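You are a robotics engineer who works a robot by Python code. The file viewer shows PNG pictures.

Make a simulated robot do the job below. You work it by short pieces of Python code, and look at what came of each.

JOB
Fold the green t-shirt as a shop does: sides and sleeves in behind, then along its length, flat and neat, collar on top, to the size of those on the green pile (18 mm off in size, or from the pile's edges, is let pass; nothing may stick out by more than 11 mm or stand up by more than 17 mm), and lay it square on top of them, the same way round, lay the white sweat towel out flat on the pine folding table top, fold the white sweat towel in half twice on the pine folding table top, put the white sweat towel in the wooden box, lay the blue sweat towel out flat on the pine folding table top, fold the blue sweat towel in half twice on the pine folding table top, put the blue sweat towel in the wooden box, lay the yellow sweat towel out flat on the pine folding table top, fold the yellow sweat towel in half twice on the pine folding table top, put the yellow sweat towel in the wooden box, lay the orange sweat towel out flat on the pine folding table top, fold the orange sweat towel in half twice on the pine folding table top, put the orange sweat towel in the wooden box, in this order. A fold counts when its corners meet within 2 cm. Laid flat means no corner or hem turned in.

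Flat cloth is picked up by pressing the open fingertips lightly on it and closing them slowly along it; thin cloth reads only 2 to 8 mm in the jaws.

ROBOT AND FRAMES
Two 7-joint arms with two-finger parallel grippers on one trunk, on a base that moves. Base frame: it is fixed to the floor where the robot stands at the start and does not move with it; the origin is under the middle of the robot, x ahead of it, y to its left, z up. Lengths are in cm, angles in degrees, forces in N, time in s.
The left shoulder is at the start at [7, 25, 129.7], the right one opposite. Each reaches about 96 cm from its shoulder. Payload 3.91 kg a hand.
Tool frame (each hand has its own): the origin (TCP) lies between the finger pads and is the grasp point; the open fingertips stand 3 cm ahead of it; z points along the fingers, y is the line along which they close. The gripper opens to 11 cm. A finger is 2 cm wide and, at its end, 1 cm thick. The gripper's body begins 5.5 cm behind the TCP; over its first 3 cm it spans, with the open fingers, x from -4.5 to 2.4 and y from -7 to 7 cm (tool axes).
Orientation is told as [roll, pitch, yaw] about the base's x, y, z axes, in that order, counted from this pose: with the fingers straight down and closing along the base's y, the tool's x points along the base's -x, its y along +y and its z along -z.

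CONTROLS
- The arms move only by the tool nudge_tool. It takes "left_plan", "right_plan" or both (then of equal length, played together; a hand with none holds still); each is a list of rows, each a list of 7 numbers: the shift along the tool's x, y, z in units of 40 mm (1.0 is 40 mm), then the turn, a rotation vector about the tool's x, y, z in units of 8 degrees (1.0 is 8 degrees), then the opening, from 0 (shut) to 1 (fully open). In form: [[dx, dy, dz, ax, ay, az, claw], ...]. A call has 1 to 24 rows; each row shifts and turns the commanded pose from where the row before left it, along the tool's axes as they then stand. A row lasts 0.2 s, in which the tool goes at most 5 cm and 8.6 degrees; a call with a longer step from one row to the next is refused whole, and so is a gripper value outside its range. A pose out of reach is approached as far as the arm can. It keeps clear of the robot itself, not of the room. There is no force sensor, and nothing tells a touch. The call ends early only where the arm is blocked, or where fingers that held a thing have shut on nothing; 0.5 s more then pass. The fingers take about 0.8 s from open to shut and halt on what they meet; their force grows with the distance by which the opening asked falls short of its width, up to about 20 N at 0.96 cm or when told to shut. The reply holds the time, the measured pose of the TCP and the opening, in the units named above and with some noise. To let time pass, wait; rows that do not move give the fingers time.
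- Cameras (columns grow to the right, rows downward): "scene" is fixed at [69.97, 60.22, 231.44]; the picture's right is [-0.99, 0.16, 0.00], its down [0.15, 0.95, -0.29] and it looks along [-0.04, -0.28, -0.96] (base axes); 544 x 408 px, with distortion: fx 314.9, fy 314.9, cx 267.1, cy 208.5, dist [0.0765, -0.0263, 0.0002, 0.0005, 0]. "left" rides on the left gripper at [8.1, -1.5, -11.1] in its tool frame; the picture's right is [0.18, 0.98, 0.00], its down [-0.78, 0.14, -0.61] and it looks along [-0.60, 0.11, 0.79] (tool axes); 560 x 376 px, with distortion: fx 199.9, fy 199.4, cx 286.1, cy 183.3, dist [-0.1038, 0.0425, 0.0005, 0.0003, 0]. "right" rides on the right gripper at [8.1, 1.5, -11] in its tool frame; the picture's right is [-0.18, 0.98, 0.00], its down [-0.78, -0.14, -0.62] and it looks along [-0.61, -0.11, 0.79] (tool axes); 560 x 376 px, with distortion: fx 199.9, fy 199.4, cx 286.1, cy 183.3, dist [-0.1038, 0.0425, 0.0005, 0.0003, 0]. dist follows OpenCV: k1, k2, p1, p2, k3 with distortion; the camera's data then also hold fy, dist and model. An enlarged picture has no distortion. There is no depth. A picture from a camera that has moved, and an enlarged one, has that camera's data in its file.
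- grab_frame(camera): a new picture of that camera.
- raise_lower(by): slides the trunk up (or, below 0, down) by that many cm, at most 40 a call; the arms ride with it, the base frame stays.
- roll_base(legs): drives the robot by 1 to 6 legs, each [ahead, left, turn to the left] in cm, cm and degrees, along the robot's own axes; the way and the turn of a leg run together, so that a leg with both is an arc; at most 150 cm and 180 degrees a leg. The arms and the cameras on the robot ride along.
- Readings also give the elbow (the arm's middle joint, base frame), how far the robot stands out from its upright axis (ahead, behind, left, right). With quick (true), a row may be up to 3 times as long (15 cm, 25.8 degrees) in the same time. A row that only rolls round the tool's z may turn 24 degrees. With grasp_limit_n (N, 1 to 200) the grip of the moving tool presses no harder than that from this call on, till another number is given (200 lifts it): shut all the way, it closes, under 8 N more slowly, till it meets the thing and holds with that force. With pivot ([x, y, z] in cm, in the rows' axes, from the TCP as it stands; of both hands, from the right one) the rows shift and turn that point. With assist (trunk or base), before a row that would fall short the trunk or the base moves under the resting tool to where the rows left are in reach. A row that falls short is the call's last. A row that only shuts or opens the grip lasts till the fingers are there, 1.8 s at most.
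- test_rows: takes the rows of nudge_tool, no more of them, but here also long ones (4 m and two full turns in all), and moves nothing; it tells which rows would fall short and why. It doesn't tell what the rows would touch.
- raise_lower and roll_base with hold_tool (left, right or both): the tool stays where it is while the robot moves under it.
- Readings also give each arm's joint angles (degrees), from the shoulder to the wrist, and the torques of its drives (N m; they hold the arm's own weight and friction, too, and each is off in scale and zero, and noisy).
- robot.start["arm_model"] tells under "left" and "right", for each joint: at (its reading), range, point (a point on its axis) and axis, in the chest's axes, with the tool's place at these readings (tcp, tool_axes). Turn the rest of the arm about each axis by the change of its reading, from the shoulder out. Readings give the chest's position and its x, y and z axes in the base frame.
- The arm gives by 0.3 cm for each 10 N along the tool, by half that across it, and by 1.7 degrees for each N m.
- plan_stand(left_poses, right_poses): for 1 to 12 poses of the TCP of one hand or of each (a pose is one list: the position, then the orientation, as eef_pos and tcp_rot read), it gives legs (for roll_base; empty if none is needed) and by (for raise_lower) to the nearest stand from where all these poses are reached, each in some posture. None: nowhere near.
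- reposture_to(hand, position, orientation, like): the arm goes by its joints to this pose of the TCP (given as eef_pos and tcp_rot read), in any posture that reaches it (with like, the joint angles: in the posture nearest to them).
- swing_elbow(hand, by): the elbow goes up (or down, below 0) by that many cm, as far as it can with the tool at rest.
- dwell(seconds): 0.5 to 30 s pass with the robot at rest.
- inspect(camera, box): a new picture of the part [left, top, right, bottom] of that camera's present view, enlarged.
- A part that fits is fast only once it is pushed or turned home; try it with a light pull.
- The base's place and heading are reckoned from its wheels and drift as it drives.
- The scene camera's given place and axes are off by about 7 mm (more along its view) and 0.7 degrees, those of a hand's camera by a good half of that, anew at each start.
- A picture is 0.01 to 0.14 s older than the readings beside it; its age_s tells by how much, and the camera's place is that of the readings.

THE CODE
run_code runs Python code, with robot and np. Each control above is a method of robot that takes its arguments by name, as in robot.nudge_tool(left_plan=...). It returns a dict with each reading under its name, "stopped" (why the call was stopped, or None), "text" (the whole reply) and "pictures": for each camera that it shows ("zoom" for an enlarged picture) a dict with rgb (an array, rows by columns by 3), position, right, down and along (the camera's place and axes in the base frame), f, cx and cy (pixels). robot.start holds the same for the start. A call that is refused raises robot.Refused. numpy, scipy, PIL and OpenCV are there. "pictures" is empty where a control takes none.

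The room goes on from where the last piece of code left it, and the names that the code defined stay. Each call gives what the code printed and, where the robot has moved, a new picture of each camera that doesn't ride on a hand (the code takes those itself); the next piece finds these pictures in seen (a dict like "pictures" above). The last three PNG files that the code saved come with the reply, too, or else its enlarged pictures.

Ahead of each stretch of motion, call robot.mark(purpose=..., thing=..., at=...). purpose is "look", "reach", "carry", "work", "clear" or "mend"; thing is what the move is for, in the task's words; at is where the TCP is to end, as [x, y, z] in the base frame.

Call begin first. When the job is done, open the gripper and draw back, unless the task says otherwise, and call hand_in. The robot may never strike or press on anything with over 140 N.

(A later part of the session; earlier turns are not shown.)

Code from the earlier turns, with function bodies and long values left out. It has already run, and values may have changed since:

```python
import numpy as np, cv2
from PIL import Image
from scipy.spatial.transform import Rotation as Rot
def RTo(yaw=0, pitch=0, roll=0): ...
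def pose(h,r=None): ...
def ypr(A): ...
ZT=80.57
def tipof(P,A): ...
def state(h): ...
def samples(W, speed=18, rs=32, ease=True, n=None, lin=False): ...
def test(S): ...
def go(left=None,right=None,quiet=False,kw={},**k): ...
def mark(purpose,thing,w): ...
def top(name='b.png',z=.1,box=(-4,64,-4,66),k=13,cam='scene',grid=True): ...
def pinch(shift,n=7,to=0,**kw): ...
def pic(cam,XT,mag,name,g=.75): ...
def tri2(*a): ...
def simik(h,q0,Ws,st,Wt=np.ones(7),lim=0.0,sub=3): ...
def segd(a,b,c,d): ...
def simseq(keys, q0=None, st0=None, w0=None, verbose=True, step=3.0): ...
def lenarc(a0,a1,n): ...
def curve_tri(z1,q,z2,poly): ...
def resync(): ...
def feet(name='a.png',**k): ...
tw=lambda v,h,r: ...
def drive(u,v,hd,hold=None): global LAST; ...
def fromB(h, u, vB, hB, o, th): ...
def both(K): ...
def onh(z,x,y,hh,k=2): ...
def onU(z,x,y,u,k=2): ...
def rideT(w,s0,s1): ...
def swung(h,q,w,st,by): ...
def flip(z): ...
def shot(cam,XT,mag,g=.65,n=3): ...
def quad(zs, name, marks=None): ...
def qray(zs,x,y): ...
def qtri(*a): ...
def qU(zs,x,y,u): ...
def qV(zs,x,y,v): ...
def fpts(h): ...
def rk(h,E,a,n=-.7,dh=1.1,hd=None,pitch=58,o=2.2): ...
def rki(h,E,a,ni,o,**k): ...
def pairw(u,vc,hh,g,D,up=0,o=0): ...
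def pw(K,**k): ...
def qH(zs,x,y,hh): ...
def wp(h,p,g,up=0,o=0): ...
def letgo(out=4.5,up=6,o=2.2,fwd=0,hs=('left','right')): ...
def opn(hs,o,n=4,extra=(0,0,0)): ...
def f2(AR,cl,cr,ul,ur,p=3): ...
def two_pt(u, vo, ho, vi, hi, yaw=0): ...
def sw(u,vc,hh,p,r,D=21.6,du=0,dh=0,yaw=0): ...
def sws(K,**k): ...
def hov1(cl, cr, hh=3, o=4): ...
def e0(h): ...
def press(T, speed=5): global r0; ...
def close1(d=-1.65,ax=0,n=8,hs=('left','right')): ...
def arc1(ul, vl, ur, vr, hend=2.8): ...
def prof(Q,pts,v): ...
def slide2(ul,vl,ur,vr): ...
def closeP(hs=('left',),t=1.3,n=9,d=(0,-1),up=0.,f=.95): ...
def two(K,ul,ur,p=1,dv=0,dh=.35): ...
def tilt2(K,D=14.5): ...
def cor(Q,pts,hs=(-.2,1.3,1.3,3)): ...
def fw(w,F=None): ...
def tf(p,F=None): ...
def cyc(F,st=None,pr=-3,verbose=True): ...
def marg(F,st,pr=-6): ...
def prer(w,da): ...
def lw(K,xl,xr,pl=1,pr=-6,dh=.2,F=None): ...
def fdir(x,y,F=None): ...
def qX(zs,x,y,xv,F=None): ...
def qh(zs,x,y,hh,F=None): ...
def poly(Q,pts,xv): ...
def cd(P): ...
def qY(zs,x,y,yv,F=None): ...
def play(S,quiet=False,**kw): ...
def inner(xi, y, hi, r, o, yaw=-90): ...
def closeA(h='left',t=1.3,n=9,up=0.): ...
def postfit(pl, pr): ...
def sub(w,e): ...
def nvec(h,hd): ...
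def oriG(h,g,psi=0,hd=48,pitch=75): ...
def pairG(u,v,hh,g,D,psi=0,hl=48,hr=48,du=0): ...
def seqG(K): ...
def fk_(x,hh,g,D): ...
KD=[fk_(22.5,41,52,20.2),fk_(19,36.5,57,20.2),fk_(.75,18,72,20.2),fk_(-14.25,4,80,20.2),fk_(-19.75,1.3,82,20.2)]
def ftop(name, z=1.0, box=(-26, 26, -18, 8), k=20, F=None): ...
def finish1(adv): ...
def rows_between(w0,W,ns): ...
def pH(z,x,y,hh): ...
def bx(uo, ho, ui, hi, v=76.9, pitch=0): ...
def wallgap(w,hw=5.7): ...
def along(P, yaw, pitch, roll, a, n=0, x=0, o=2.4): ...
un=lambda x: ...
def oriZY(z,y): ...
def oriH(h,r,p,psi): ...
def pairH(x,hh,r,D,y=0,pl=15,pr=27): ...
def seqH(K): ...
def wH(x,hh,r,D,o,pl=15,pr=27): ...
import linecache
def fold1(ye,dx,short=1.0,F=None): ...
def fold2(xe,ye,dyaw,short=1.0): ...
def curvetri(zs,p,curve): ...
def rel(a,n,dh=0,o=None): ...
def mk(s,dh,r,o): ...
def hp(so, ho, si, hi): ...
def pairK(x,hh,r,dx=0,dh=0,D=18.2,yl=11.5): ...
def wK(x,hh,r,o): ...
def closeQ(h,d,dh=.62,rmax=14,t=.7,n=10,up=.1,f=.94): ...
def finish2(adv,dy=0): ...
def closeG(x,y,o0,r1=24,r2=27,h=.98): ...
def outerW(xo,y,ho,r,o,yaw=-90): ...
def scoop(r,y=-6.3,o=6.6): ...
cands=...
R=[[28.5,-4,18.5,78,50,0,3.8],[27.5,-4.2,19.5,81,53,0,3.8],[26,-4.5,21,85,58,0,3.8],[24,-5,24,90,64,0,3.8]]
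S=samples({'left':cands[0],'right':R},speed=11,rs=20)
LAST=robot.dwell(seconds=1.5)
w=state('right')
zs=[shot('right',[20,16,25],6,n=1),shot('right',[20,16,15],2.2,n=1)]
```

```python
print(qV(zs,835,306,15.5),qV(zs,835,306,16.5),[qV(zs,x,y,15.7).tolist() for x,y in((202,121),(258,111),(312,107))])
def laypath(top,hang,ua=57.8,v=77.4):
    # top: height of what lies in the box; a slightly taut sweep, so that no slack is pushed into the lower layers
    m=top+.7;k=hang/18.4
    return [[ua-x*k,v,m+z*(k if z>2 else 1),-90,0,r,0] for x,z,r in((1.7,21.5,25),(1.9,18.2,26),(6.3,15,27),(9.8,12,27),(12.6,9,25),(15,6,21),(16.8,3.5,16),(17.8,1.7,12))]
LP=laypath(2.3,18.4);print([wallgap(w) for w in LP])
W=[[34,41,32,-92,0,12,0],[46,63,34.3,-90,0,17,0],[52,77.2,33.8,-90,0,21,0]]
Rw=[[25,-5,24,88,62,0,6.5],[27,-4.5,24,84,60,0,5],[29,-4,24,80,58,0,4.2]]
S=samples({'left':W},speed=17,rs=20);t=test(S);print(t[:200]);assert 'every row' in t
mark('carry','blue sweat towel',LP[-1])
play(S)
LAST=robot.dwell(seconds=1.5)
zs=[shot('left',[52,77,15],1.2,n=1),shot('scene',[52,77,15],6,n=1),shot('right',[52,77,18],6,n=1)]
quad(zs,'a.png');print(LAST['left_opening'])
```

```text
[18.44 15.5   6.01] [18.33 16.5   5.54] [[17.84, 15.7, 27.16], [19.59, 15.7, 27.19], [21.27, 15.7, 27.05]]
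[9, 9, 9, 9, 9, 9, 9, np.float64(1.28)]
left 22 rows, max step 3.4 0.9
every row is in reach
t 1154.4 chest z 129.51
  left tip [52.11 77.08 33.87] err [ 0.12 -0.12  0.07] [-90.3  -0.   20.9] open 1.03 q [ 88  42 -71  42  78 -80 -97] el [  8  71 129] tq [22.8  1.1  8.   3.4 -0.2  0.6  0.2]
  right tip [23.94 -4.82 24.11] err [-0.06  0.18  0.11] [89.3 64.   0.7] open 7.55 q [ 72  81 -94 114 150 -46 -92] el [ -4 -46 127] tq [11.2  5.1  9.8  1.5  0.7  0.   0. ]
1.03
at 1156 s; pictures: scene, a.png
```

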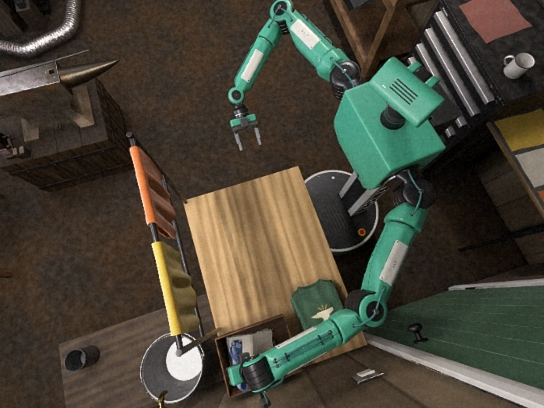

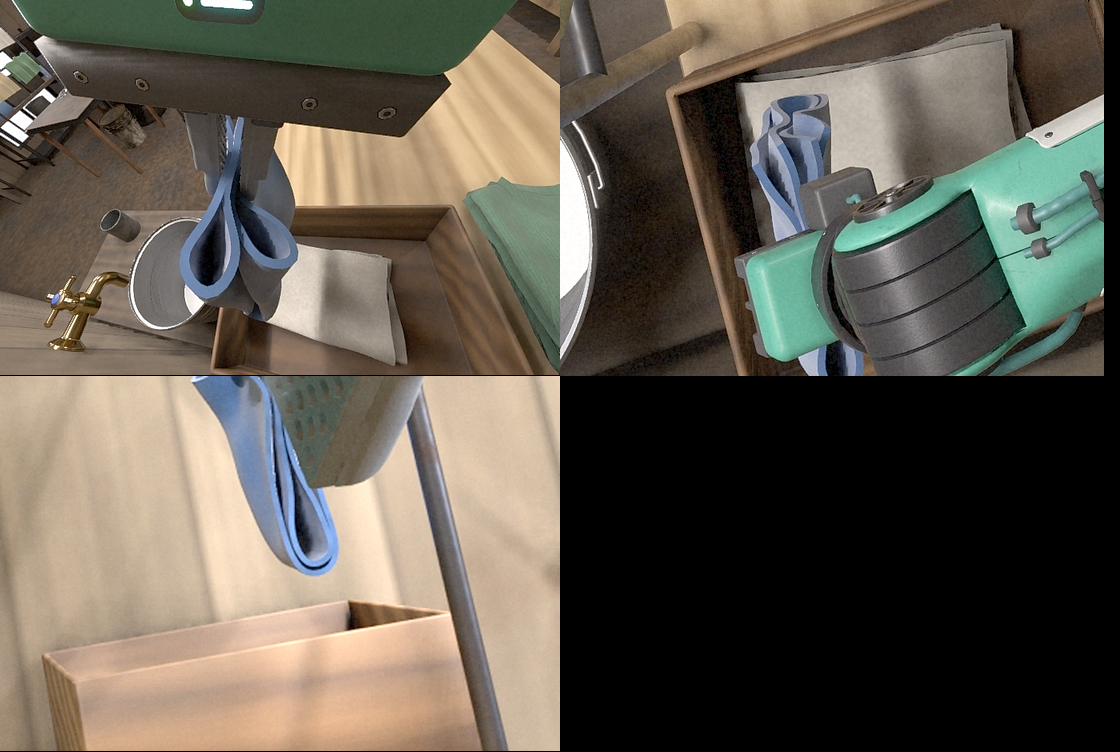

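```python
print('bottom',qH(zs,798,97,15.7),qV(zs,315,575,71),qH(zs,262,319,15.7))
LP=laypath(2.3,18.2,ua=57.6,v=77.2)
S=samples({'left':LP},speed=8,rs=15);t=test(S);print(t[:300]);assert 'every row' in t
play(S)
zs=[shot('left',[44,78,4],1.3,n=1),shot('scene',[48,77,4],6,n=1),shot('left',[40.5,80,4.6],2.5,n=1)]
quad(zs,'a.png');print(LAST['left_opening'])
```

```text
bottom [52.23 69.67 15.7 ] [53.65 71.   16.17] [53.81 83.65 15.7 ]
left 26 rows, max step 1.8 2.7
every row is in reach
t 1162.4 chest z 129.54
  left tip [40.07 77.11  4.75] err [ 0.07 -0.08  0.05] [-90.5   0.2  12. ] open 1.03 q [ 60  52 -73  58  79 -63 -92] el [  0  75 117] tq [18.1  8.2  8.5  2.1 -0.1 -0.1  0.1]
  right tip [23.91 -4.82 24.13] err [-0.09  0.18  0.13] [89.3 64.   0.6] open 7.55 q [ 72  81 -94 114 150 -46 -92] el [ -4 -46 127] tq [11.   5.7  9.7  1.6  0.7  0.1  0. ]
1.03
at 1163 s; pictures: scene, a.png
```

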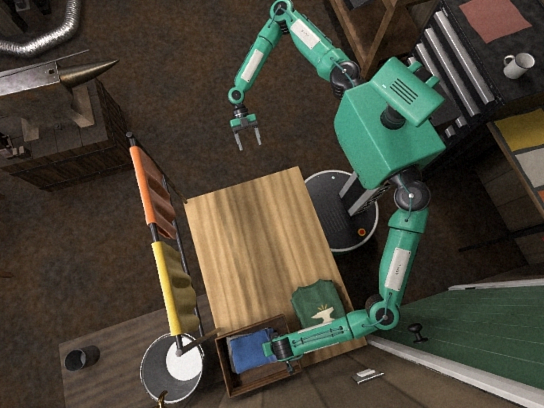

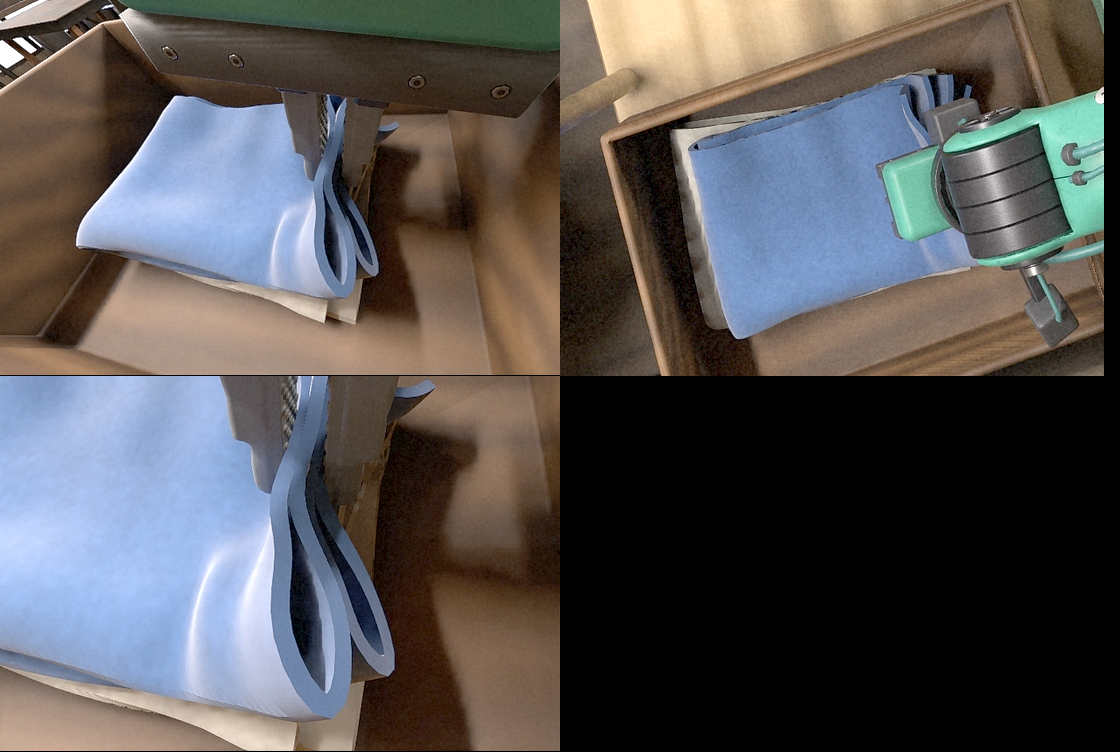

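```python
def relbox(open_=9):
    w=state('left');u,v,h=w[:3];w[6]=1.0
    W=[[u,v,h-.05,-90,0,12,2.4],[u,v,h+.15,-90,0,9,6],[u,v,h+.4,-90,0,7,open_],[u+.1,v,h+3.4,-90,0,6,open_],[u+.5,v-1.5,h+10.5,-90,4,3,open_-1]]
    mark('clear','sweat towel in the wooden box',W[-1])
    play({'left':rows_between(w,W,[2,4,3,2,3])})
relbox()
z=shot('scene',[39,71,3.5],24,n=6)
Image.fromarray(z['show']).resize((1088,816),Image.LANCZOS).save('b.png')
zs=[shot('left',[42,78,4],1.6,n=1),shot('scene',[48,77,4],6,n=1),shot('left',[38,77,4],3,n=1)]
quad(zs,'a.png')
```

```text
t 1166.8 chest z 129.48
  left tip [40.49 75.59 15.28] err [-0.01 -0.1   0.08] [-90.4   4.1   3.1] open 8.01 q [ 71  51 -73  56  83 -82 -92] el [  2  74 121] tq [19.2  4.8  9.5  2.3  0.   0.2  0. ]
  right tip [23.95 -4.83 24.11] err [-0.05  0.17  0.11] [89.2 64.   0.7] open 7.55 q [ 72  81 -94 114 150 -46 -92] el [ -4 -46 127] tq [11.   5.4 10.   1.9  0.7  0.1  0.1]
at 1167 s; pictures: scene, b.png, a.png
```

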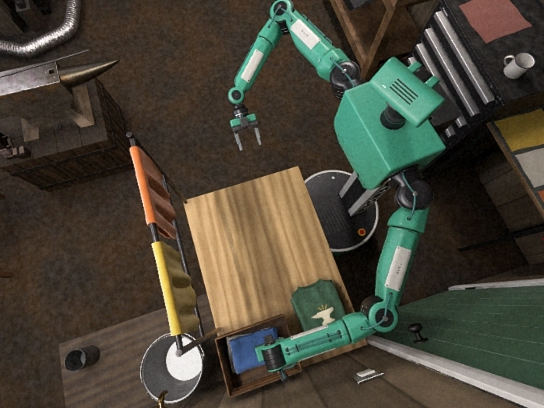

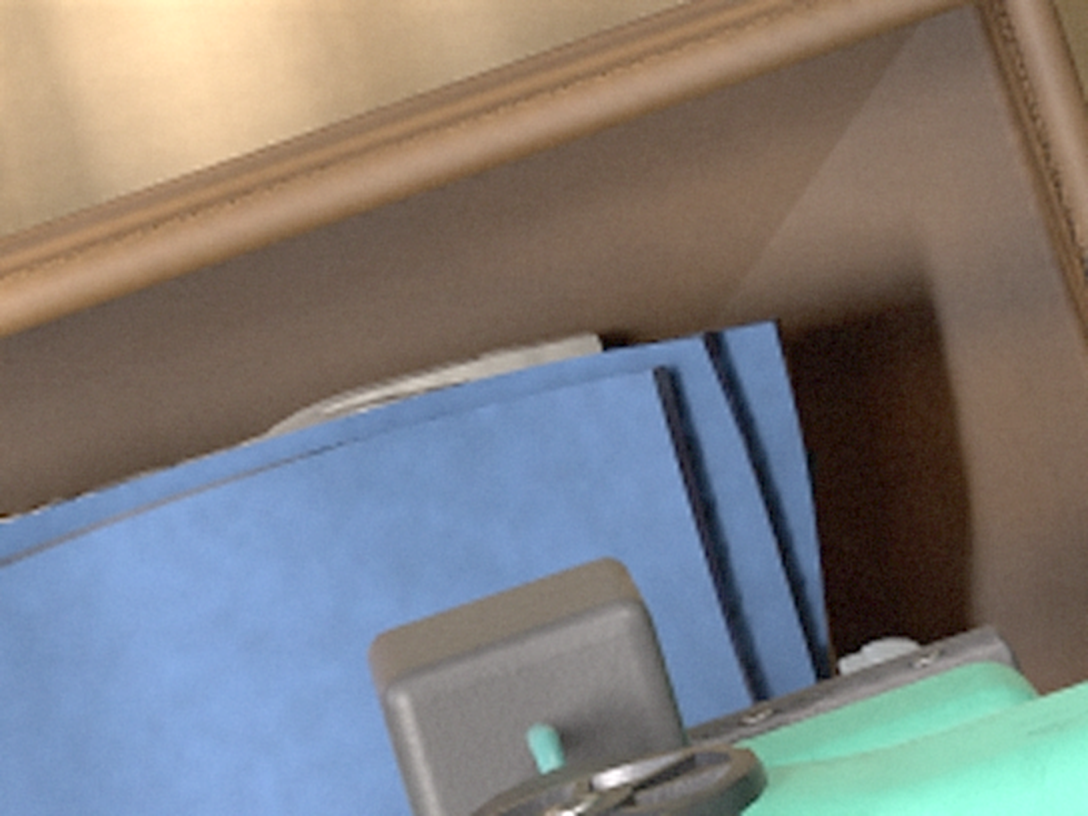

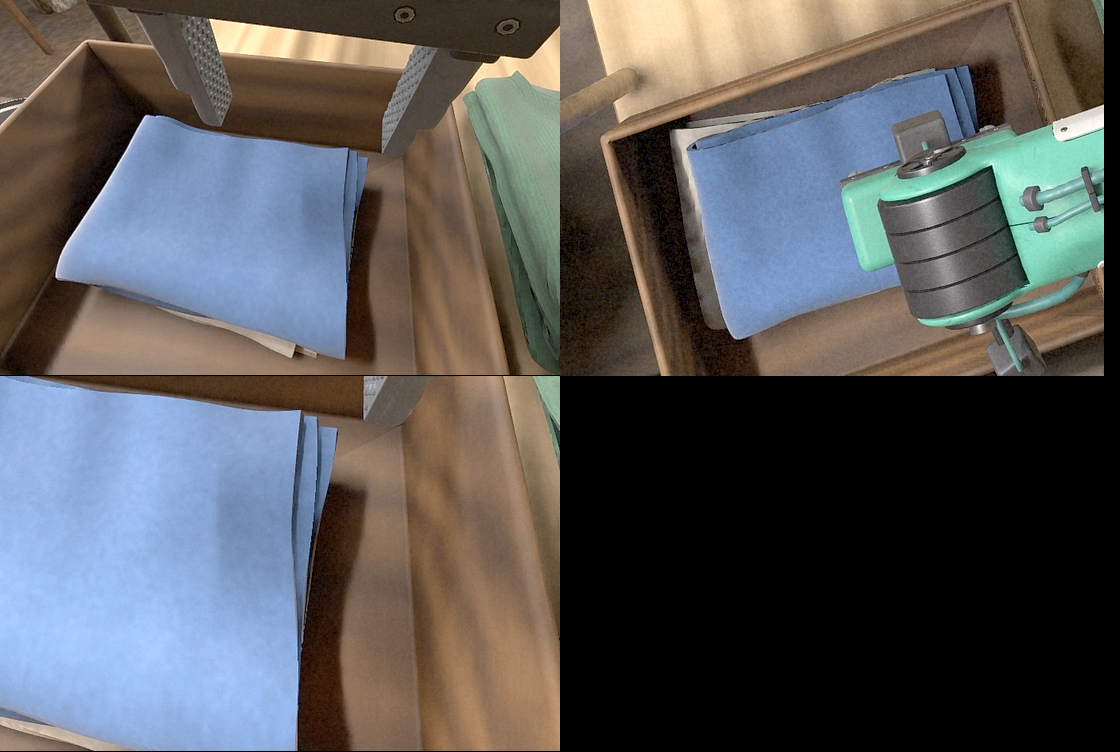

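```python
zK=[shot('left',[36.5,72,3.5],6,n=3)];quad(zK,'a.png')
Ps=[pH(z,x/2,y/2,hh) for x,y,hh in((778,320,2.6),(703,334,3.2),(657,369,3.8))];cd(Ps)
for (x,y),p in zip(((338,428),(319,417),(303,410)),Ps): print(qV(zs,x,y,p[1]+.8))
```

```text
[[35.77, 70.78, 2.6], [36.81, 70.59, 3.2], [37.54, 70.78, 3.8]]
max horizontal 1.77
[35.68 71.58  5.39]
[36.59 71.39  5.8 ]
[37.38 71.58  6.54]
at 1167 s; pictures: a.png
```

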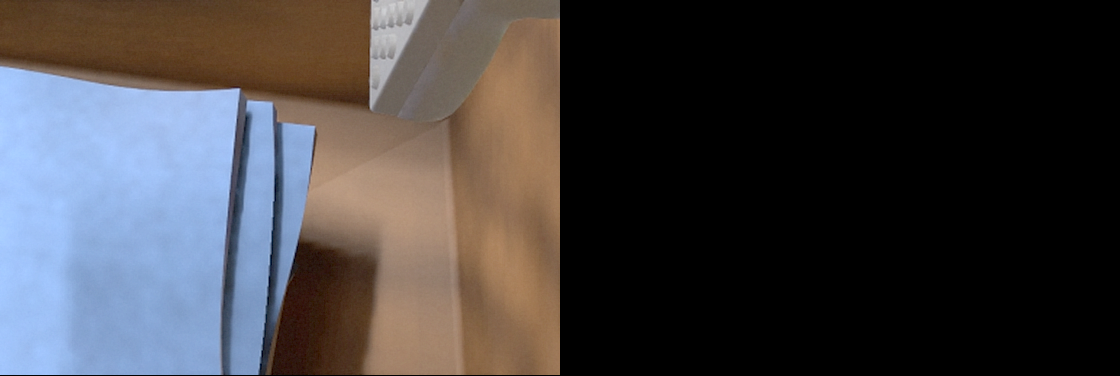

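```python
ks=sorted([k for k in linecache.cache if k.startswith('code')],key=lambda k:int(k[4:]))
EL=[58.5,60.2,45.3];ER=[58.0,36.4,45.3]
keys=[('up',[41,70,28,-72,22,0,6],[31,6,30,64,58,0,6],None),('look',[45,68,49,-35,60,0,4.2],[44,27,49,32,60,0,4.2],None),
('pre',rki('left',EL,-4,1.1,3.6,hd=-45,pitch=75,dh=.5),rki('right',ER,-4,1.1,3.6,hd=45,pitch=75,dh=.5),None),
('in',rki('left',EL,2.7,1.1,3.6,hd=-45,pitch=75,dh=.5),rki('right',ER,2.7,1.1,3.6,hd=45,pitch=75,dh=.5),None)]
KPy=[(53,48,48,3,19.8,0,45,45),(44,47,53,20,20.1,0,46,46),(33,45.5,59,40,20.2),(22,43,63,50,20.2)]
KHy=[(29,30,58,50,20.2,-5),(42,19,50,50,20.2,-11),fk_(23.2,44,50,20.2)]
L,R=seqG(KPy+KHy+KD)
q,wst=simseq(keys+[('p%d'%i,a,b,None) for i,(a,b) in enumerate(zip(L,R))]);print(wst)
top('a.png',z=45.3,box=(48,70,28,70),k=24);
```

```text
up       err  0.0 gap  87 Lelv  75 L [ 76  53 -65  60  97 -91 -72] [  2  75 124] R [  97   67 -111  125   85  -19   -1] [  5 -42 131]
look     err  0.0 gap  62 Lelv  79 L [ 75  63 -50  77 108 -62 -33] [ -5  79 126] R [104  26 -91 103  51 -59  66] [ 22 -20 139]
pre      err  0.0 gap  58 Lelv  78 L [ 71  46 -44  56 119 -60 -58] [  5  72 122] R [ 93  18 -91  81  38 -28  58] [ 24 -14 132]
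in       err  0.0 gap  48 Lelv  70 L [ 75  38 -46  49 117 -58 -59] [  9  68 123] R [ 95   8 -96  64  47 -20  52] [ 24  -7 133]
p0       err  0.0 gap  49 Lelv  73 L [ 72  48 -47  67 116 -56 -46] [  3  73 122] R [ 97  13 -92  79  44 -31  59] [ 24 -11 134]
p1       err  0.0 gap  50 Lelv  77 L [ 80  57 -51  78 116 -69 -22] [  0  77 127] R [106  17 -90  89  69 -42  58] [ 23 -14 140]
p2       err  0.0 gap  51 Lelv  78 L [ 90  61 -53  85 122 -87   1] [ -3  78 131] R [112  20 -82  96  93 -54  61] [ 21 -16 144]
p3       err  0.0 gap  52 Lelv  80 L [ 95  67 -51  97 131 -94  18] [ -7  80 132] R [117  23 -76 105 103 -60  74] [ 19 -18 147]
p4       err  0.0 gap  52 Lelv  79 L [ 92  52 -56  97 123 -83  20] [  3  75 132] R [111  42 -77 113 103 -61  66] [ 16 -30 141]
p5       err  0.0 gap  52 Lelv  73 L [ 89  29 -63  72 116 -80   6] [ 14  63 130] R [100  52 -80 105 103 -58  47] [ 13 -35 134]
p6       err  0.0 gap  52 Lelv  61 L [ 88  14 -65  46 115 -83 -12] [ 18  54 129] R [ 94  52 -82  96 101 -53  40] [ 14 -35 132]
p7       err  0.0 gap  52 Lelv  55 L [ 86  15 -66  48 114 -83 -11] [ 18  55 128] R [ 92  52 -83  98 101 -51  41] [ 13 -35 131]
p8       err  0.0 gap  52 Lelv  58 L [ 82  20 -67  57 115 -82  -6] [ 16  58 125] R [ 89  54 -84 103 100 -49  45] [ 13 -36 129]
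p9       err  0.0 gap  52 Lelv  69 L [ 63  39 -73  88 114 -74   4] [  6  69 115] R [ 72  57 -96 122  78 -32  69] [ 10 -38 122]
p10      err  0.0 gap  52 Lelv  73 L [ 47  50 -79  99 109 -65   0] [ -3  73 111] R [ 47  51 -97 124  41 -27  93] [  7 -36 111]
p11      err  0.0 gap  52 Lelv  75 L [ 43  54 -81 103 108 -61  -1] [ -6  75 111] R [ 37  49 -95 125  31 -29  97] [  4 -35 107]
0.0001302507072273637
at 1167 s; pictures: a.png
```

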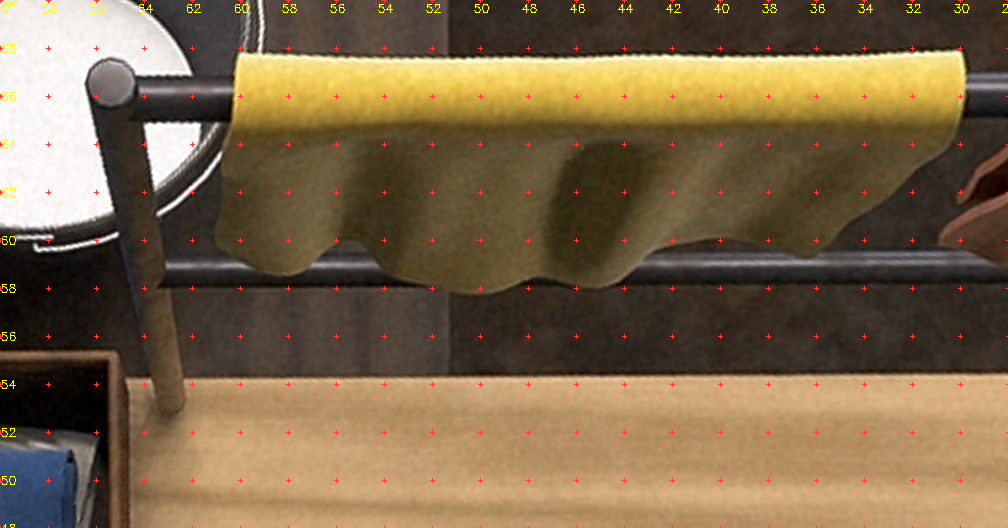

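```python
def pairU(u,v,hh,r,D,psi=0,pl=0,pr=0,o=0,du=0,dh=0):
    a=np.radians(psi);n=np.array([-np.sin(a),np.cos(a)])*D/2
    return [u+n[0],v+n[1],hh,-90+psi,pl,r,o],[u-n[0]+du,v-n[1],hh+dh,90+psi,pr,-r,o]
def ori_of(w): return RTo(*w[3:6])
KU=[pairU(49,48.4,37.5,130,20.4,o=4),pairU(59,48.4,47.3,135,20.4,o=4),pairU(53,48,48,125,20.5),pairU(44,47,53,100,20.6),pairU(33,45.5,59,75,20.7),pairU(22,43,63,55,20.7),pairU(29,30,58,35,20.7,-5),pairU(42,19,50,25,20.7,-11),pairU(49.4,15.5,43,23,20.7,-15),pairU(28,21.2,17,28,20.7,-15),pairU(9.2,26.3,1.7,30,20.7,-15)]
keys=[('up',[42,68,30,-90,0,55,6],[33,12,32,90,35,-55,6],None)]+[('p%d'%i,k[0],k[1],None) for i,k in enumerate(KU)]
q,wst=simseq(keys);print(wst)
print(RTo(-90,0,135).round(2),RTo(90,0,-135).round(2))
print({h:[(j['range']) for j in robot.start['arm_model'][h]['joints']] if 'joints' in robot.start['arm_model'][h] else list(robot.start['arm_model'][h].keys()) for h in('left','right')})
```

```text
up       err  0.0 gap  64 Lelv  81 L [ 62  71 -65 102  52 -41 -54] [-11  81 124] R [ 82  46 -94 135  17 -73  35] [ 16 -32 125]
p0       err  0.0 gap  18 Lelv  81 L [ 28  -5  23  82 -57  34 -35] [ 0 42 95] R [  80  -15 -123   52  -31  -97   33] [ 21   8 122]
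p1       err  0.6 gap  18 Lelv  43 L [ 48  -4  26  62 -55  37 -44] [ 11  43 104] R [ 75 -19 -90  25 -66 -71  37] [ 19  11 120]
p2       err  0.0 gap  19 Lelv  50 L [ 35   8   7  86 -66  12 -13] [ 3 50 98] R [ 72  -8 -84  58 -56 -76  13] [ 21   3 118]
p3       err  0.0 gap  21 Lelv  78 L [ 55  62 -47 114  -4 -39 -15] [ -6  78 119] R [ 72  -5 -71  88 -30 -89 -19] [ 22   2 118]
p4       err  1.2 gap  21 Lelv  81 L [ 80  72 -50 127  50 -65 -39] [-10  81 128] R [  68  -20  -49  100  -24 -111  -48] [ 18  11 117]
p5       err 13.4 gap  22 Lelv  81 L [ 97  68 -45 127  80 -96 -41] [ -8  80 133] R [  68  -23  -42  111  -18 -115  -53] [ 17  12 117]
p6       err 17.1 gap  25 Lelv  79 L [  99   42  -56  112   81 -106  -35] [  7  70 136] R [  55  -23  -24  117  -33 -115  -77] [ 14  12 110]
p7       err 16.1 gap  22 Lelv  68 L [ 96  21 -66  84  74 -98 -48] [ 16  58 134] R [  58  -23    0  103  -40 -115  -90] [ 15  11 112]
p8       err  9.3 gap  21 Lelv  56 L [ 92  11 -70  65  71 -90 -60] [ 18  52 132] R [  60  -23   11   90  -40 -115  -88] [ 16  11 113]
p9       err  4.9 gap  21 Lelv  68 L [ 65  39 -81 117  46 -77 -32] [  7  68 116] R [   4  -22  -20  124  -38 -107  -71] [-12   8  93]
p10      err  0.0 gap  21 Lelv  74 L [ 41  53 -94 131   9 -68 -17] [ -7  74 110] R [-30 -10 -40 123 -49 -82 -44] [-34  -1  95]
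17.088274563496697
[[-0.   -0.71  0.71]
 [ 1.   -0.    0.  ]
 [ 0.    0.71  0.71]] [[-0.    0.71  0.71]
 [-1.   -0.   -0.  ]
 [ 0.   -0.71  0.71]]
{'left': ['at', 'range', 'point', 'axis', 'slides', 'tcp', 'tool_axes'], 'right': ['at', 'range', 'point', 'axis', 'slides', 'tcp', 'tool_axes']}
at 1167 s; pictures: none, as the robot has not moved
```

```python
print(robot.start['arm_model']['left']['range'],robot.start['arm_model']['right']['range'])
def oriU(h,r,hd,p=0):
    # hem grip: r = 0 fingers down, 90 level, 135 up; hd = heading
    A=RTo(-90 if h=='left' else 90,p,0)
    return list(ypr(Rot.from_euler('z',hd,degrees=True).as_matrix()@Rot.from_euler('y',-r,degrees=True).as_matrix()@A))
print(np.round(oriU('left',130,-25),1),np.round(oriU('right',130,40),1))
def pU(u,v,hh,r,D,hl,hr,psi=0,p=0,o=0):
    a=np.radians(psi);n=np.array([-np.sin(a),np.cos(a)])*D/2
    return [u+n[0],v+n[1],hh,*oriU('left',r,hl+psi,p),o],[u-n[0],v-n[1],hh,*oriU('right',r,hr+psi,p),o]
for hl,hr,r in((-25,40,130),(-35,45,128)):
    KU=[pU(50,48.4,40,r-15,28,hl,hr,o=4),pU(59,48.4,47.3,r,20.4,hl,hr,o=4),pU(53,48,48,r-15,20.5,hl,hr),pU(44,47,53,90,20.6,hl*.9,hr*.9,0,5),pU(33,45.5,59,62,20.7,hl*.6,hr*.7,0,15),pU(22,43,63,40,20.7,hl*.3,hr*.4,0,25),pU(29,30,58,30,20.7,0,0,-5,22),pU(42,19,50,25,20.7,0,0,-11,15),pU(49.4,15.5,43,23,20.7,0,0,-15,12),pU(28,21.2,17,28,20.7,0,0,-15,12),pU(9.2,26.3,1.7,30,20.7,0,0,-15,12)]
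    keys=[('up',[42,68,30,-100,0,55,6],[33,12,32,105,35,-55,6],None)]+[('p%d'%i,k[0],k[1],None) for i,k in enumerate(KU)]
    q,wst=simseq(keys);print(wst)
```

```text
[[-66.0, 170.0], [-23.0, 147.0], [-147.0, 147.0], [2.0, 144.0], [-164.0, 164.0], [-115.0, 115.0], [-172.0, 172.0]] [[-66.0, 170.0], [-23.0, 147.0], [-147.0, 147.0], [2.0, 144.0], [-164.0, 164.0], [-115.0, 115.0], [-172.0, 172.0]]
[-115.    0.  130.] [ 130.    0. -130.]
up       err  0.0 gap  71 Lelv  81 L [ 61  72 -64  98  70 -35 -76] [-12  81 124] R [ 81  54 -92 133  23 -52  21] [ 12 -36 125]
p0       err  0.0 gap  49 Lelv  81 L [ 67  59 -83  78  65  42 -73] [ -3  77 121] R [ 73  16 -93  82 -62 -48  42] [ 23 -13 118]
p1       err  0.0 gap  38 Lelv  76 L [ 72  40 -80  55  64  51 -69] [  7  69 120] R [ 78  -2 -94  46 -83 -52  73] [ 23  -1 121]
p2       err  0.0 gap  39 Lelv  76 L [ 73  56 -80  81  69  31 -77] [ -1  76 123] R [ 78  11 -88  76 -56 -41  38] [ 24  -9 122]
p3       err  0.0 gap  42 Lelv  80 L [ 117   70 -118  102   50    6  -42] [-10  80 136] R [100  18 -96 100   5 -46   7] [ 23 -14 136]
p4       err  0.0 gap  45 Lelv  80 L [ 161   70 -144  109  -55   36   85] [-18  80 143] R [124  19 -97 106  65 -49 -12] [ 17 -16 151]
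p5       err  0.0 gap  44 Lelv  80 L [ 167   71 -132  109  -49   68  104] [-19  80 143] R [131  20 -87 107  98 -62 -12] [ 14 -17 155]
p6       err  0.0 gap  37 Lelv  79 L [ 154   47 -132  107  -46   54  116] [ -9  71 155] R [132  31 -95 111 100 -71  -1] [ 13 -24 153]
p7       err  0.0 gap  32 Lelv  69 L [ 134   22 -128   83  -44   51  112] [  6  58 155] R [ 124   38 -104  102   96  -73  -13] [ 14 -28 147]
p8       err  0.0 gap  30 Lelv  56 L [ 120   10 -127   63  -44   55  104] [ 14  51 149] R [ 117   37 -108   94   92  -70  -15] [ 16 -27 144]
p9       err  0.0 gap  30 Lelv  66 L [ 107   34 -132  116 -121   32  166] [ 11  66 138] R [  98   30 -122  129   45  -71   40] [ 21 -23 133]
p10      err  2.7 gap  30 Lelv  76 L [  66   55 -118  128 -157   45  167] [ -2  76 119] R [  69    8 -133  127   21  -95   66] [ 21  -8 114]
2.6522180826197532
up       err  0.0 gap  71 Lelv  81 L [ 61  72 -64  98  70 -35 -76] [-12  81 124] R [ 81  54 -92 133  23 -52  21] [ 12 -36 125]
p0       err  0.0 gap  49 Lelv  81 L [  36   19   16   71  110  -57 -169] [  2  58 100] R [ 70  17 -88  82 -68 -39  46] [ 22 -14 117]
p1       err 65.0 gap  36 Lelv  65 L [  26   34  -31   56  153  -21 -170] [ -6  65 100] R [ 76   0 -89  47 -92 -47  79] [ 23  -2 120]
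p2       err 25.1 gap  32 Lelv  46 L [  52   -1   38   74   75  -73 -160] [ 12  46 106] R [ 75  12 -82  76 -61 -31  40] [ 23 -10 120]
p3       err  0.0 gap  37 Lelv  51 L [  51    8   29   96   61  -90 -129] [ 11  51 106] R [101  20 -98 100   3 -39   9] [ 23 -15 137]
p4       err  0.0 gap  44 Lelv  64 L [  60   28   12  105   70 -111  -93] [  9  64 114] R [ 132   19 -106  106   70  -37  -12] [ 14 -16 155]
p5       err  0.0 gap  45 Lelv  75 L [  74   52  -11  108  101 -110  -60] [  1  75 125] R [140  20 -97 107 106 -52 -17] [ 11 -17 158]
p6       err  0.0 gap  37 Lelv  75 L [  81   36  -30  107   87 -109  -44] [ 10  68 126] R [ 142   30 -107  111  107  -62   -4] [  9 -24 157]
p7       err  0.0 gap  32 Lelv  66 L [  83   19  -46   83   72 -102  -55] [ 17  57 126] R [ 134   36 -117  102  103  -64  -14] [ 12 -27 152]
p8       err  0.0 gap  30 Lelv  56 L [ 83  10 -51  63  67 -93 -68] [ 19  51 126] R [ 126   34 -121   94  100  -61  -16] [ 15 -26 149]
p9       err  0.0 gap  30 Lelv  67 L [ 45  38 -56 116  51 -77 -51] [  1  67 107] R [ 107   24 -133  129   46  -63   49] [ 22 -19 139]
p10      err  0.0 gap  30 Lelv  75 L [ 15  56 -62 129  23 -54 -43] [-17  75 107] R [  75    1 -139  127   25  -91   76] [ 23  -3 118]
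64.98762130975723
at 1167 s; pictures: none, as the robot has not moved
```

```python
L=[[40.5,72,26,-76,20,2,7],[42,68,39,-55,44,0,5.5],[45,65,49.5,-42,64,0,4.0]]
R=[[28,4,31,70,62,0,6.5],[36,17,42,46,63,0,5],[45,29.5,49.5,28,64,0,4.0]]
S=samples({'left':L,'right':R},speed=17,rs=28);t=test(S);print(t[:300]);assert 'every row' in t
mark('reach','yellow sweat towel',[60.5,39,46]);play(S)
zY=[shot('left',[60,56,48],2.0,g=.6,n=2),shot('right',[60,38,48],2.0,g=.6,n=2),shot('left',[60,61,46.5],4.5,g=.6,n=2),shot('right',[59.5,36.4,46.5],4.5,g=.6,n=2)]
quad(zY,'a.png')
```

```text
left 18 rows, max step 2.7 5.3
right 18 rows, max step 3.3 5.0
every row is in reach
t 1171.7 chest z 129.58
  left tip [44.98 65.   49.56] err [-0.    0.01  0.06] [-42.1  63.9  -0.3] open 3.92 q [ 74  62 -48  78 114 -62 -39] el [ -4  79 125] tq [16.9  5.1 10.7  3.   0.5  1.   0. ]
  right tip [45.21 29.38 49.45] err [ 0.21 -0.1  -0.04] [28.  63.7 -0.3] open 3.96 q [101  22 -88 101  43 -64  70] el [ 23 -17 137] tq [22.9 -0.6 11.5 -1.9 -0.6  0.3 -0. ]
at 1172 s; pictures: scene, a.png
```

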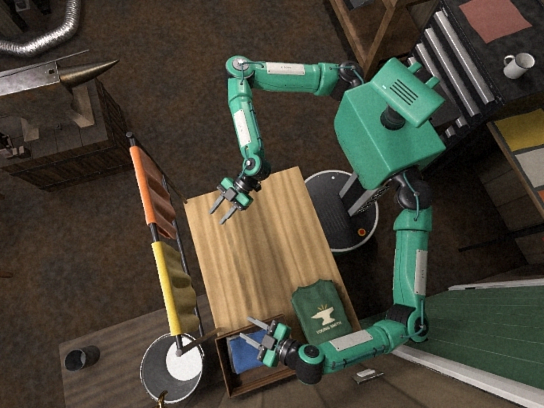

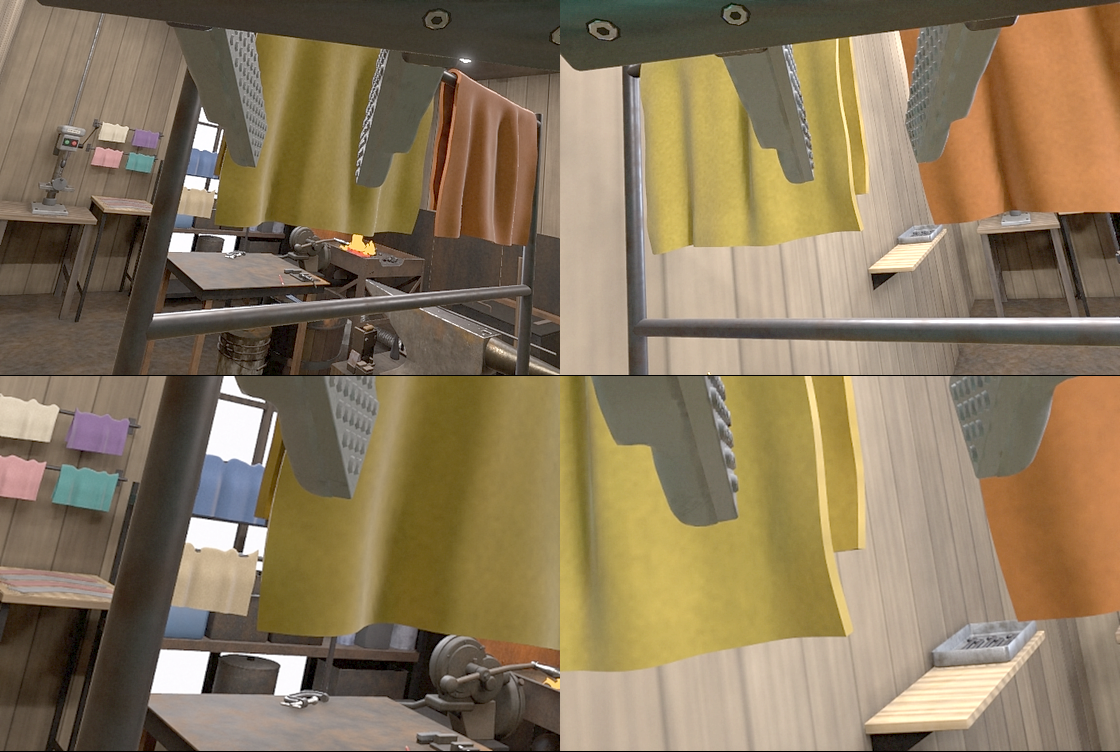

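```python
Q=zY
print('left corner',qtri((Q,(257,632)),(Q,(657,253))))
print('right corner',qtri((Q,(415,232)),(Q,(849,635))))
print('orange corner',qtri((Q,(437,237)),(Q,(1016,618))))
print('post',postfit((150,560),(636,250)))
print('back flap R',[qU(Q,863,548,u).tolist() for u in (61,62,63)],'L',[qU(Q,256,517,u).tolist() for u in (61,62,63)])
print('right edge +4',[qU(Q,826,540,u).tolist() for u in (59.5,60,60.5)])
```

```text
left corner (array([60.54, 61.09, 43.51]), array([0.22, 0.22]))
right corner (array([59.52, 36.42, 44.19]), array([0.44, 0.44]))
orange corner (array([60.37, 30.66, 43.87]), array([0.25, 0.25]))
post (array([61.1 , 65.14, 45.67]), array([61.1 , 65.14, 43.72]))
back flap R [[61.0, 36.02, 46.5], [62.0, 36.44, 46.43], [63.0, 36.86, 46.37]] L [[61.0, 61.84, 47.55], [62.0, 61.38, 47.51], [63.0, 60.93, 47.48]]
right edge +4 [[59.5, 36.76, 47.05], [60.0, 36.99, 47.03], [60.5, 37.23, 47.0]]
at 1172 s; pictures: none, as the robot has not moved
```

```python
ER=np.array([59.5,36.45,44.2]);kr=dict(hd=35,pitch=75,dh=.5)
QS=zY
w=rki('right',ER,-4.5,1.1,3.6,**kr)
S=samples({'right':[[50,32,47.5,31,70,0,3.8],w]},speed=10,rs=22);t=test(S);print(t[:200]);assert 'every row' in t
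play(S)
Q=quad([shot('right',[60,36.5,45.5],3,g=.6,n=2),shot('scene',[59,35,46],9,g=.6,n=2)],'b.png',marks=[ER])
```

```text
right 9 rows, max step 2.0 2.1
every row is in reach
t 1173.9 chest z 129.52
  left tip [44.98 65.03 49.59] err [-0.01  0.04  0.09] [-42.1  64.   -0.3] open 3.92 q [ 74  62 -49  78 115 -62 -39] el [ -4  79 125] tq [16.6  5.2 10.6  3.3  0.5  1.1  0. ]
  right tip [55.47 34.58 44.64] err [ 0.23 -0.11 -0.05] [34.4 74.8  0.5] open 3.65 q [ 92  15 -90  82  26 -40  70] el [ 24 -12 131] tq [26.4 -0.1 11.1 -0.  -0.6  0.4  0.1]
at 1174 s; pictures: scene, b.png
```

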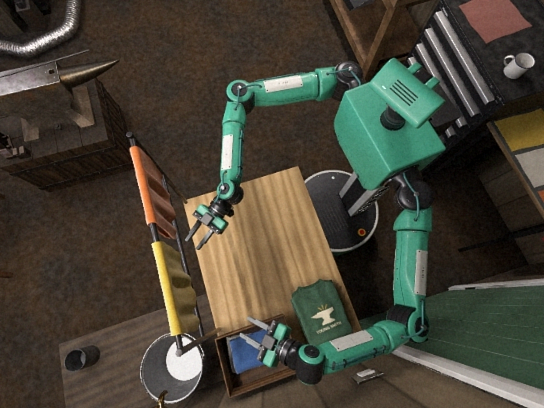

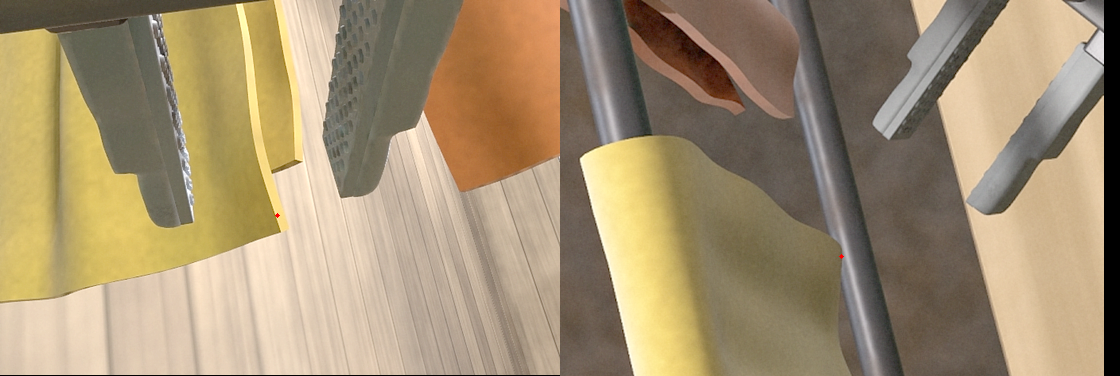

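```python
a=qtri((QS,(849,635)),(Q,(284,231)));print('self',a,'back',qtri((QS,(863,548)),(Q,(301,161))),'orange',qtri((QS,(1016,618)),(Q,(461,193))))
t1=qH(Q,882,132,45.6);t2=qH(Q,982,208,45.6);tip=tipof(*pose('right'))-[0,0,ZT];off=tip-(t1+t2)/2;print(off.round(2))
for p in((838,243),(842,258)): print('scene corner',qH(Q,*p,43.9)[:2]+off[:2])
print('ray',[qU(Q,284,231,u).tolist() for u in(59.3,59.8,60.3)])
```

```text
self (array([60.  , 36.62, 43.68]), array([0.04, 0.04])) back (array([61.97, 36.36, 46.44]), array([0.06, 0.06])) orange (array([60.87, 30.67, 43.52]), array([0.11, 0.11]))
[ 0.29 -0.06 -0.96]
scene corner [59.85 35.82]
scene corner [59.84 36.42]
ray [[59.3, 36.2, 43.57], [59.8, 36.47, 43.65], [60.3, 36.74, 43.73]]
at 1174 s; pictures: none, as the robot has not moved
```

```python
ER=np.array([59.9,36.5,43.7]);kr=dict(hd=38,pitch=75,dh=.5);er=e0('right')
R=[sub(rki('right',ER,a,1.05,3.8,**kr),er) for a in(-1.5,2.6)]
go(right=R,speed=5,rs=12)
Q=quad([shot('right',[60.5,37.5,45],2.8,g=.6,n=2),shot('scene',[60,37,45],11,g=.6,n=2)],'b.png',marks=[ER])
```

```text
t 1176.4 chest z 129.55
  left tip [44.98 65.02 49.55] err [-0.01  0.03  0.05] [-42.1  64.   -0.3] open 3.92 q [ 74  62 -49  78 115 -62 -39] el [ -4  79 125] tq [16.6  5.  11.   3.4  0.5  1.   0. ]
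  right tip [61.26 39.06 44.07] err [ 0.26 -0.05 -0.16] [37.3 74.7  0.6] open 3.65 q [ 93   6 -94  61  37 -26  62] el [ 24  -6 132] tq [28.1  0.7  9.8 -0.5 -0.3  0.6  0.1]
at 1176 s; pictures: scene, b.png
```

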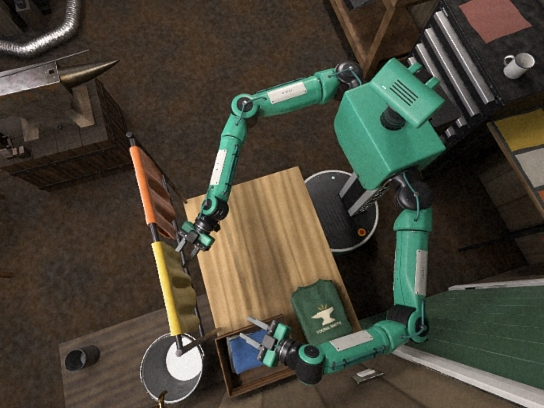

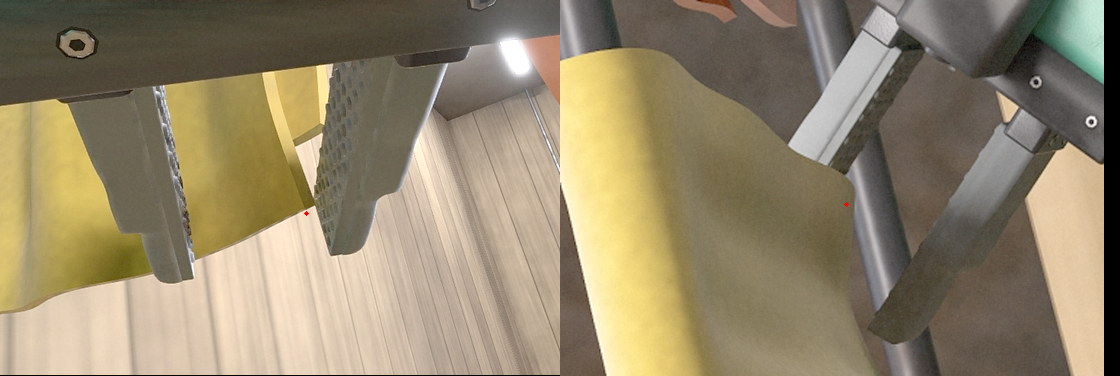

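```python
pinch({'right':-.9*nvec('right',38)},n=7)
assert .2<LAST['right_opening']<.55
w=state('right')
mark('work','yellow sweat towel',[56,33.5,45])
go(right=[[56,33.5,45.2,42,75,0,0]],speed=6,rs=12)
LAST=robot.dwell(seconds=.8)
zY=[shot('left',[60,54,48],2.0,g=.6,n=2),shot('right',[58,48,48],2.0,g=.6,n=2),shot('left',[60,57,46],4.5,g=.6,n=2),shot('scene',[59,56,46],8,g=.6,n=2)]
quad(zY,'a.png')
```

```text
t 1178.1 chest z 129.54
  left tip [44.99 65.02 49.55] err [0.   0.04 0.05] [-42.1  64.   -0.3] open 3.92 q [ 74  62 -49  78 115 -62 -39] el [ -4  79 125] tq [16.5  4.6 11.1  3.2  0.5  1.   0. ]
  right tip [60.68 39.77 44.08] err [ 0.23 -0.05 -0.14] [36.8 74.5  1.1] open 0.31 q [ 93   5 -94  62  36 -27  62] el [ 24  -5 132] tq [27.9 -0.2 10.3 -1.3 -0.4  0.4  0.2]
t 1180.4 chest z 129.54
  left tip [44.99 65.04 49.53] err [0.   0.06 0.03] [-42.1  64.   -0.3] open 3.92 q [ 74  62 -49  78 115 -62 -39] el [ -4  79 125] tq [16.8  4.7 10.9  3.3  0.4  1.1  0.1]
  right tip [56.22 33.51 45.11] err [ 0.22  0.02 -0.07] [40.1 74.6  1.6] open 0.31 q [ 93  18 -92  80  35 -29  62] el [ 24 -14 132] tq [26.4  0.8 11.1 -0.5 -0.3  0.5 -0. ]
at 1181 s; pictures: scene, a.png
```

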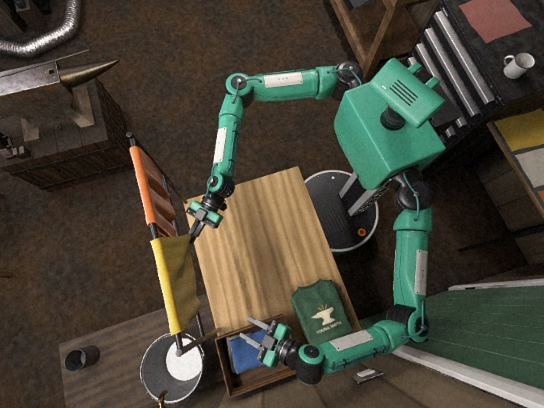

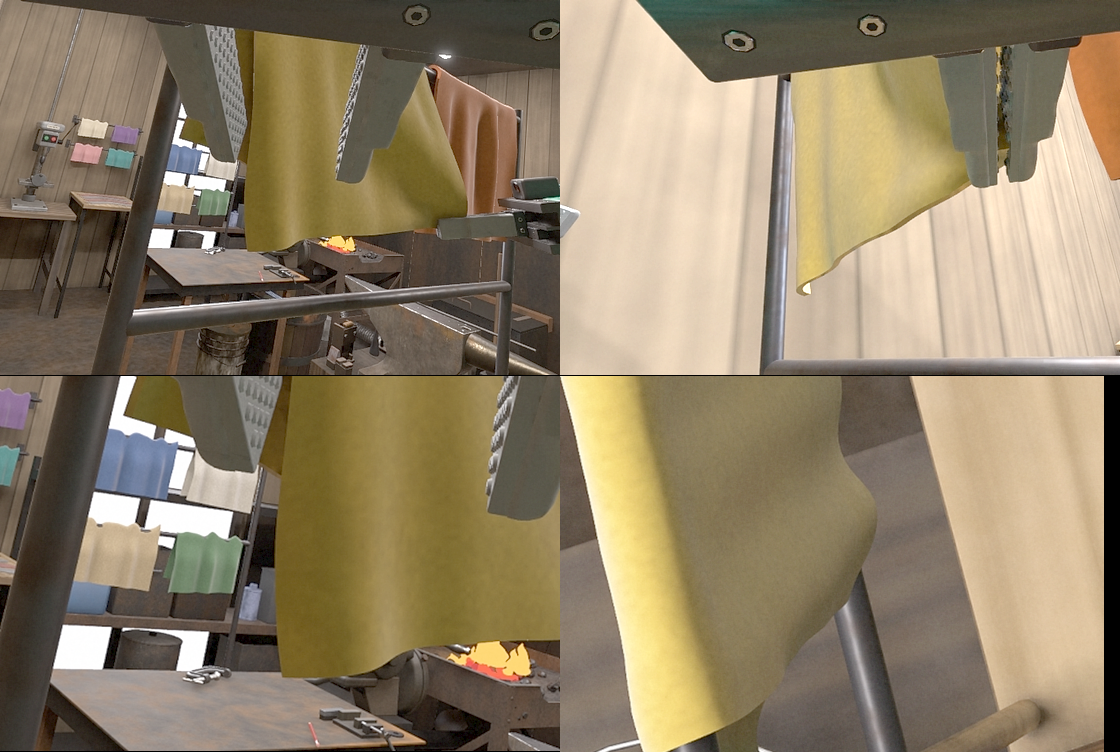

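```python
Q=zY
c=qtri((Q,(283,677)),(Q,(810,293)));print('left corner',c)
hemS=[(800,650),(835,615),(862,570),(876,525),(868,495),(843,455),(838,420),(845,380)]
for p in((283,677),(320,677),(355,673),(385,660),(410,648),(470,642),(550,639)): print(p,curvetri(Q,p,hemS))
print('back flap',[qU(Q,122,420,u).tolist() for u in (61,62,63)])
top('b.png',z=43.2,box=(48,70,28,70),k=24);
```

```text
left corner (array([59.69, 56.15, 41.63]), array([0.1, 0.1]))
(283, 677) (array([59.47, 56.3 , 41.78]), np.float64(0.01))
(320, 677) (array([58.51, 55.38, 42.05]), np.float64(0.01))
(355, 673) (array([57.77, 54.4 , 42.39]), np.float64(0.0))
(385, 660) (array([57.48, 53.35, 42.94]), np.float64(0.0))
(410, 648) (array([57.68, 52.05, 43.36]), np.float64(0.0))
(470, 642) (array([57.53, 49.1 , 43.73]), np.float64(0.0))
(550, 639) (array([56.13, 47.7 , 44.51]), np.float64(1.06))
back flap [[61.0, 63.74, 49.72], [62.0, 63.36, 49.76], [63.0, 62.97, 49.8]]
at 1181 s; pictures: b.png
```

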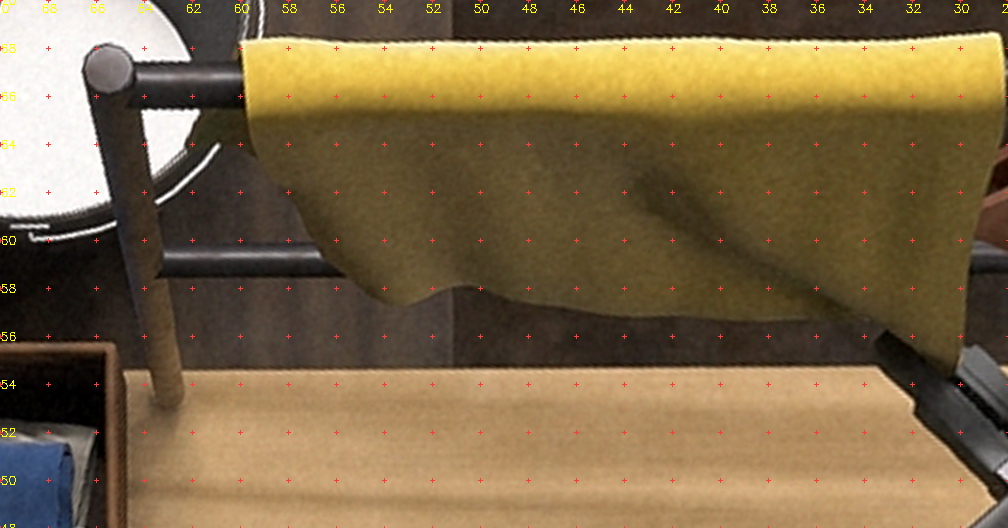

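```python
EL=np.array([59.6,56.2,41.7]);kl=dict(hd=-55,pitch=75,dh=.55);QS=zY
w=rki('left',EL,-4,.9,4.2,**kl)
S=samples({'left':[[50,62.5,45.5,-49,70,0,4.1],w]},speed=10,rs=22);t=test(S);print(t[:200]);assert 'every row' in t
mark('reach','yellow sweat towel',rki('left',EL,3,.9,4.2,**kl));play(S)
Q=quad([shot('left',[59.5,56,43.5],2.6,g=.6,n=2),shot('scene',[58,59,44],8,g=.6,n=2)],'b.png',marks=[EL])
```

```text
left 10 rows, max step 2.0 2.6
every row is in reach
t 1183.7 chest z 129.56
  left tip [56.1  58.6  42.31] err [ 0.03 -0.    0.04] [-55.1  75.3  -0.2] open 4.22 q [ 72  40 -45  47 124 -68 -69] el [  8  70 121] tq [22.1  4.6  8.4  7.2  1.   0.5  0.1]
  right tip [56.17 33.49 45.11] err [ 0.17 -0.   -0.07] [40.3 74.6  1.5] open 0.31 q [ 93  18 -92  80  35 -29  62] el [ 24 -14 132] tq [26.8  0.1 11.  -1.3 -0.2  0.5  0. ]
at 1184 s; pictures: scene, b.png
```

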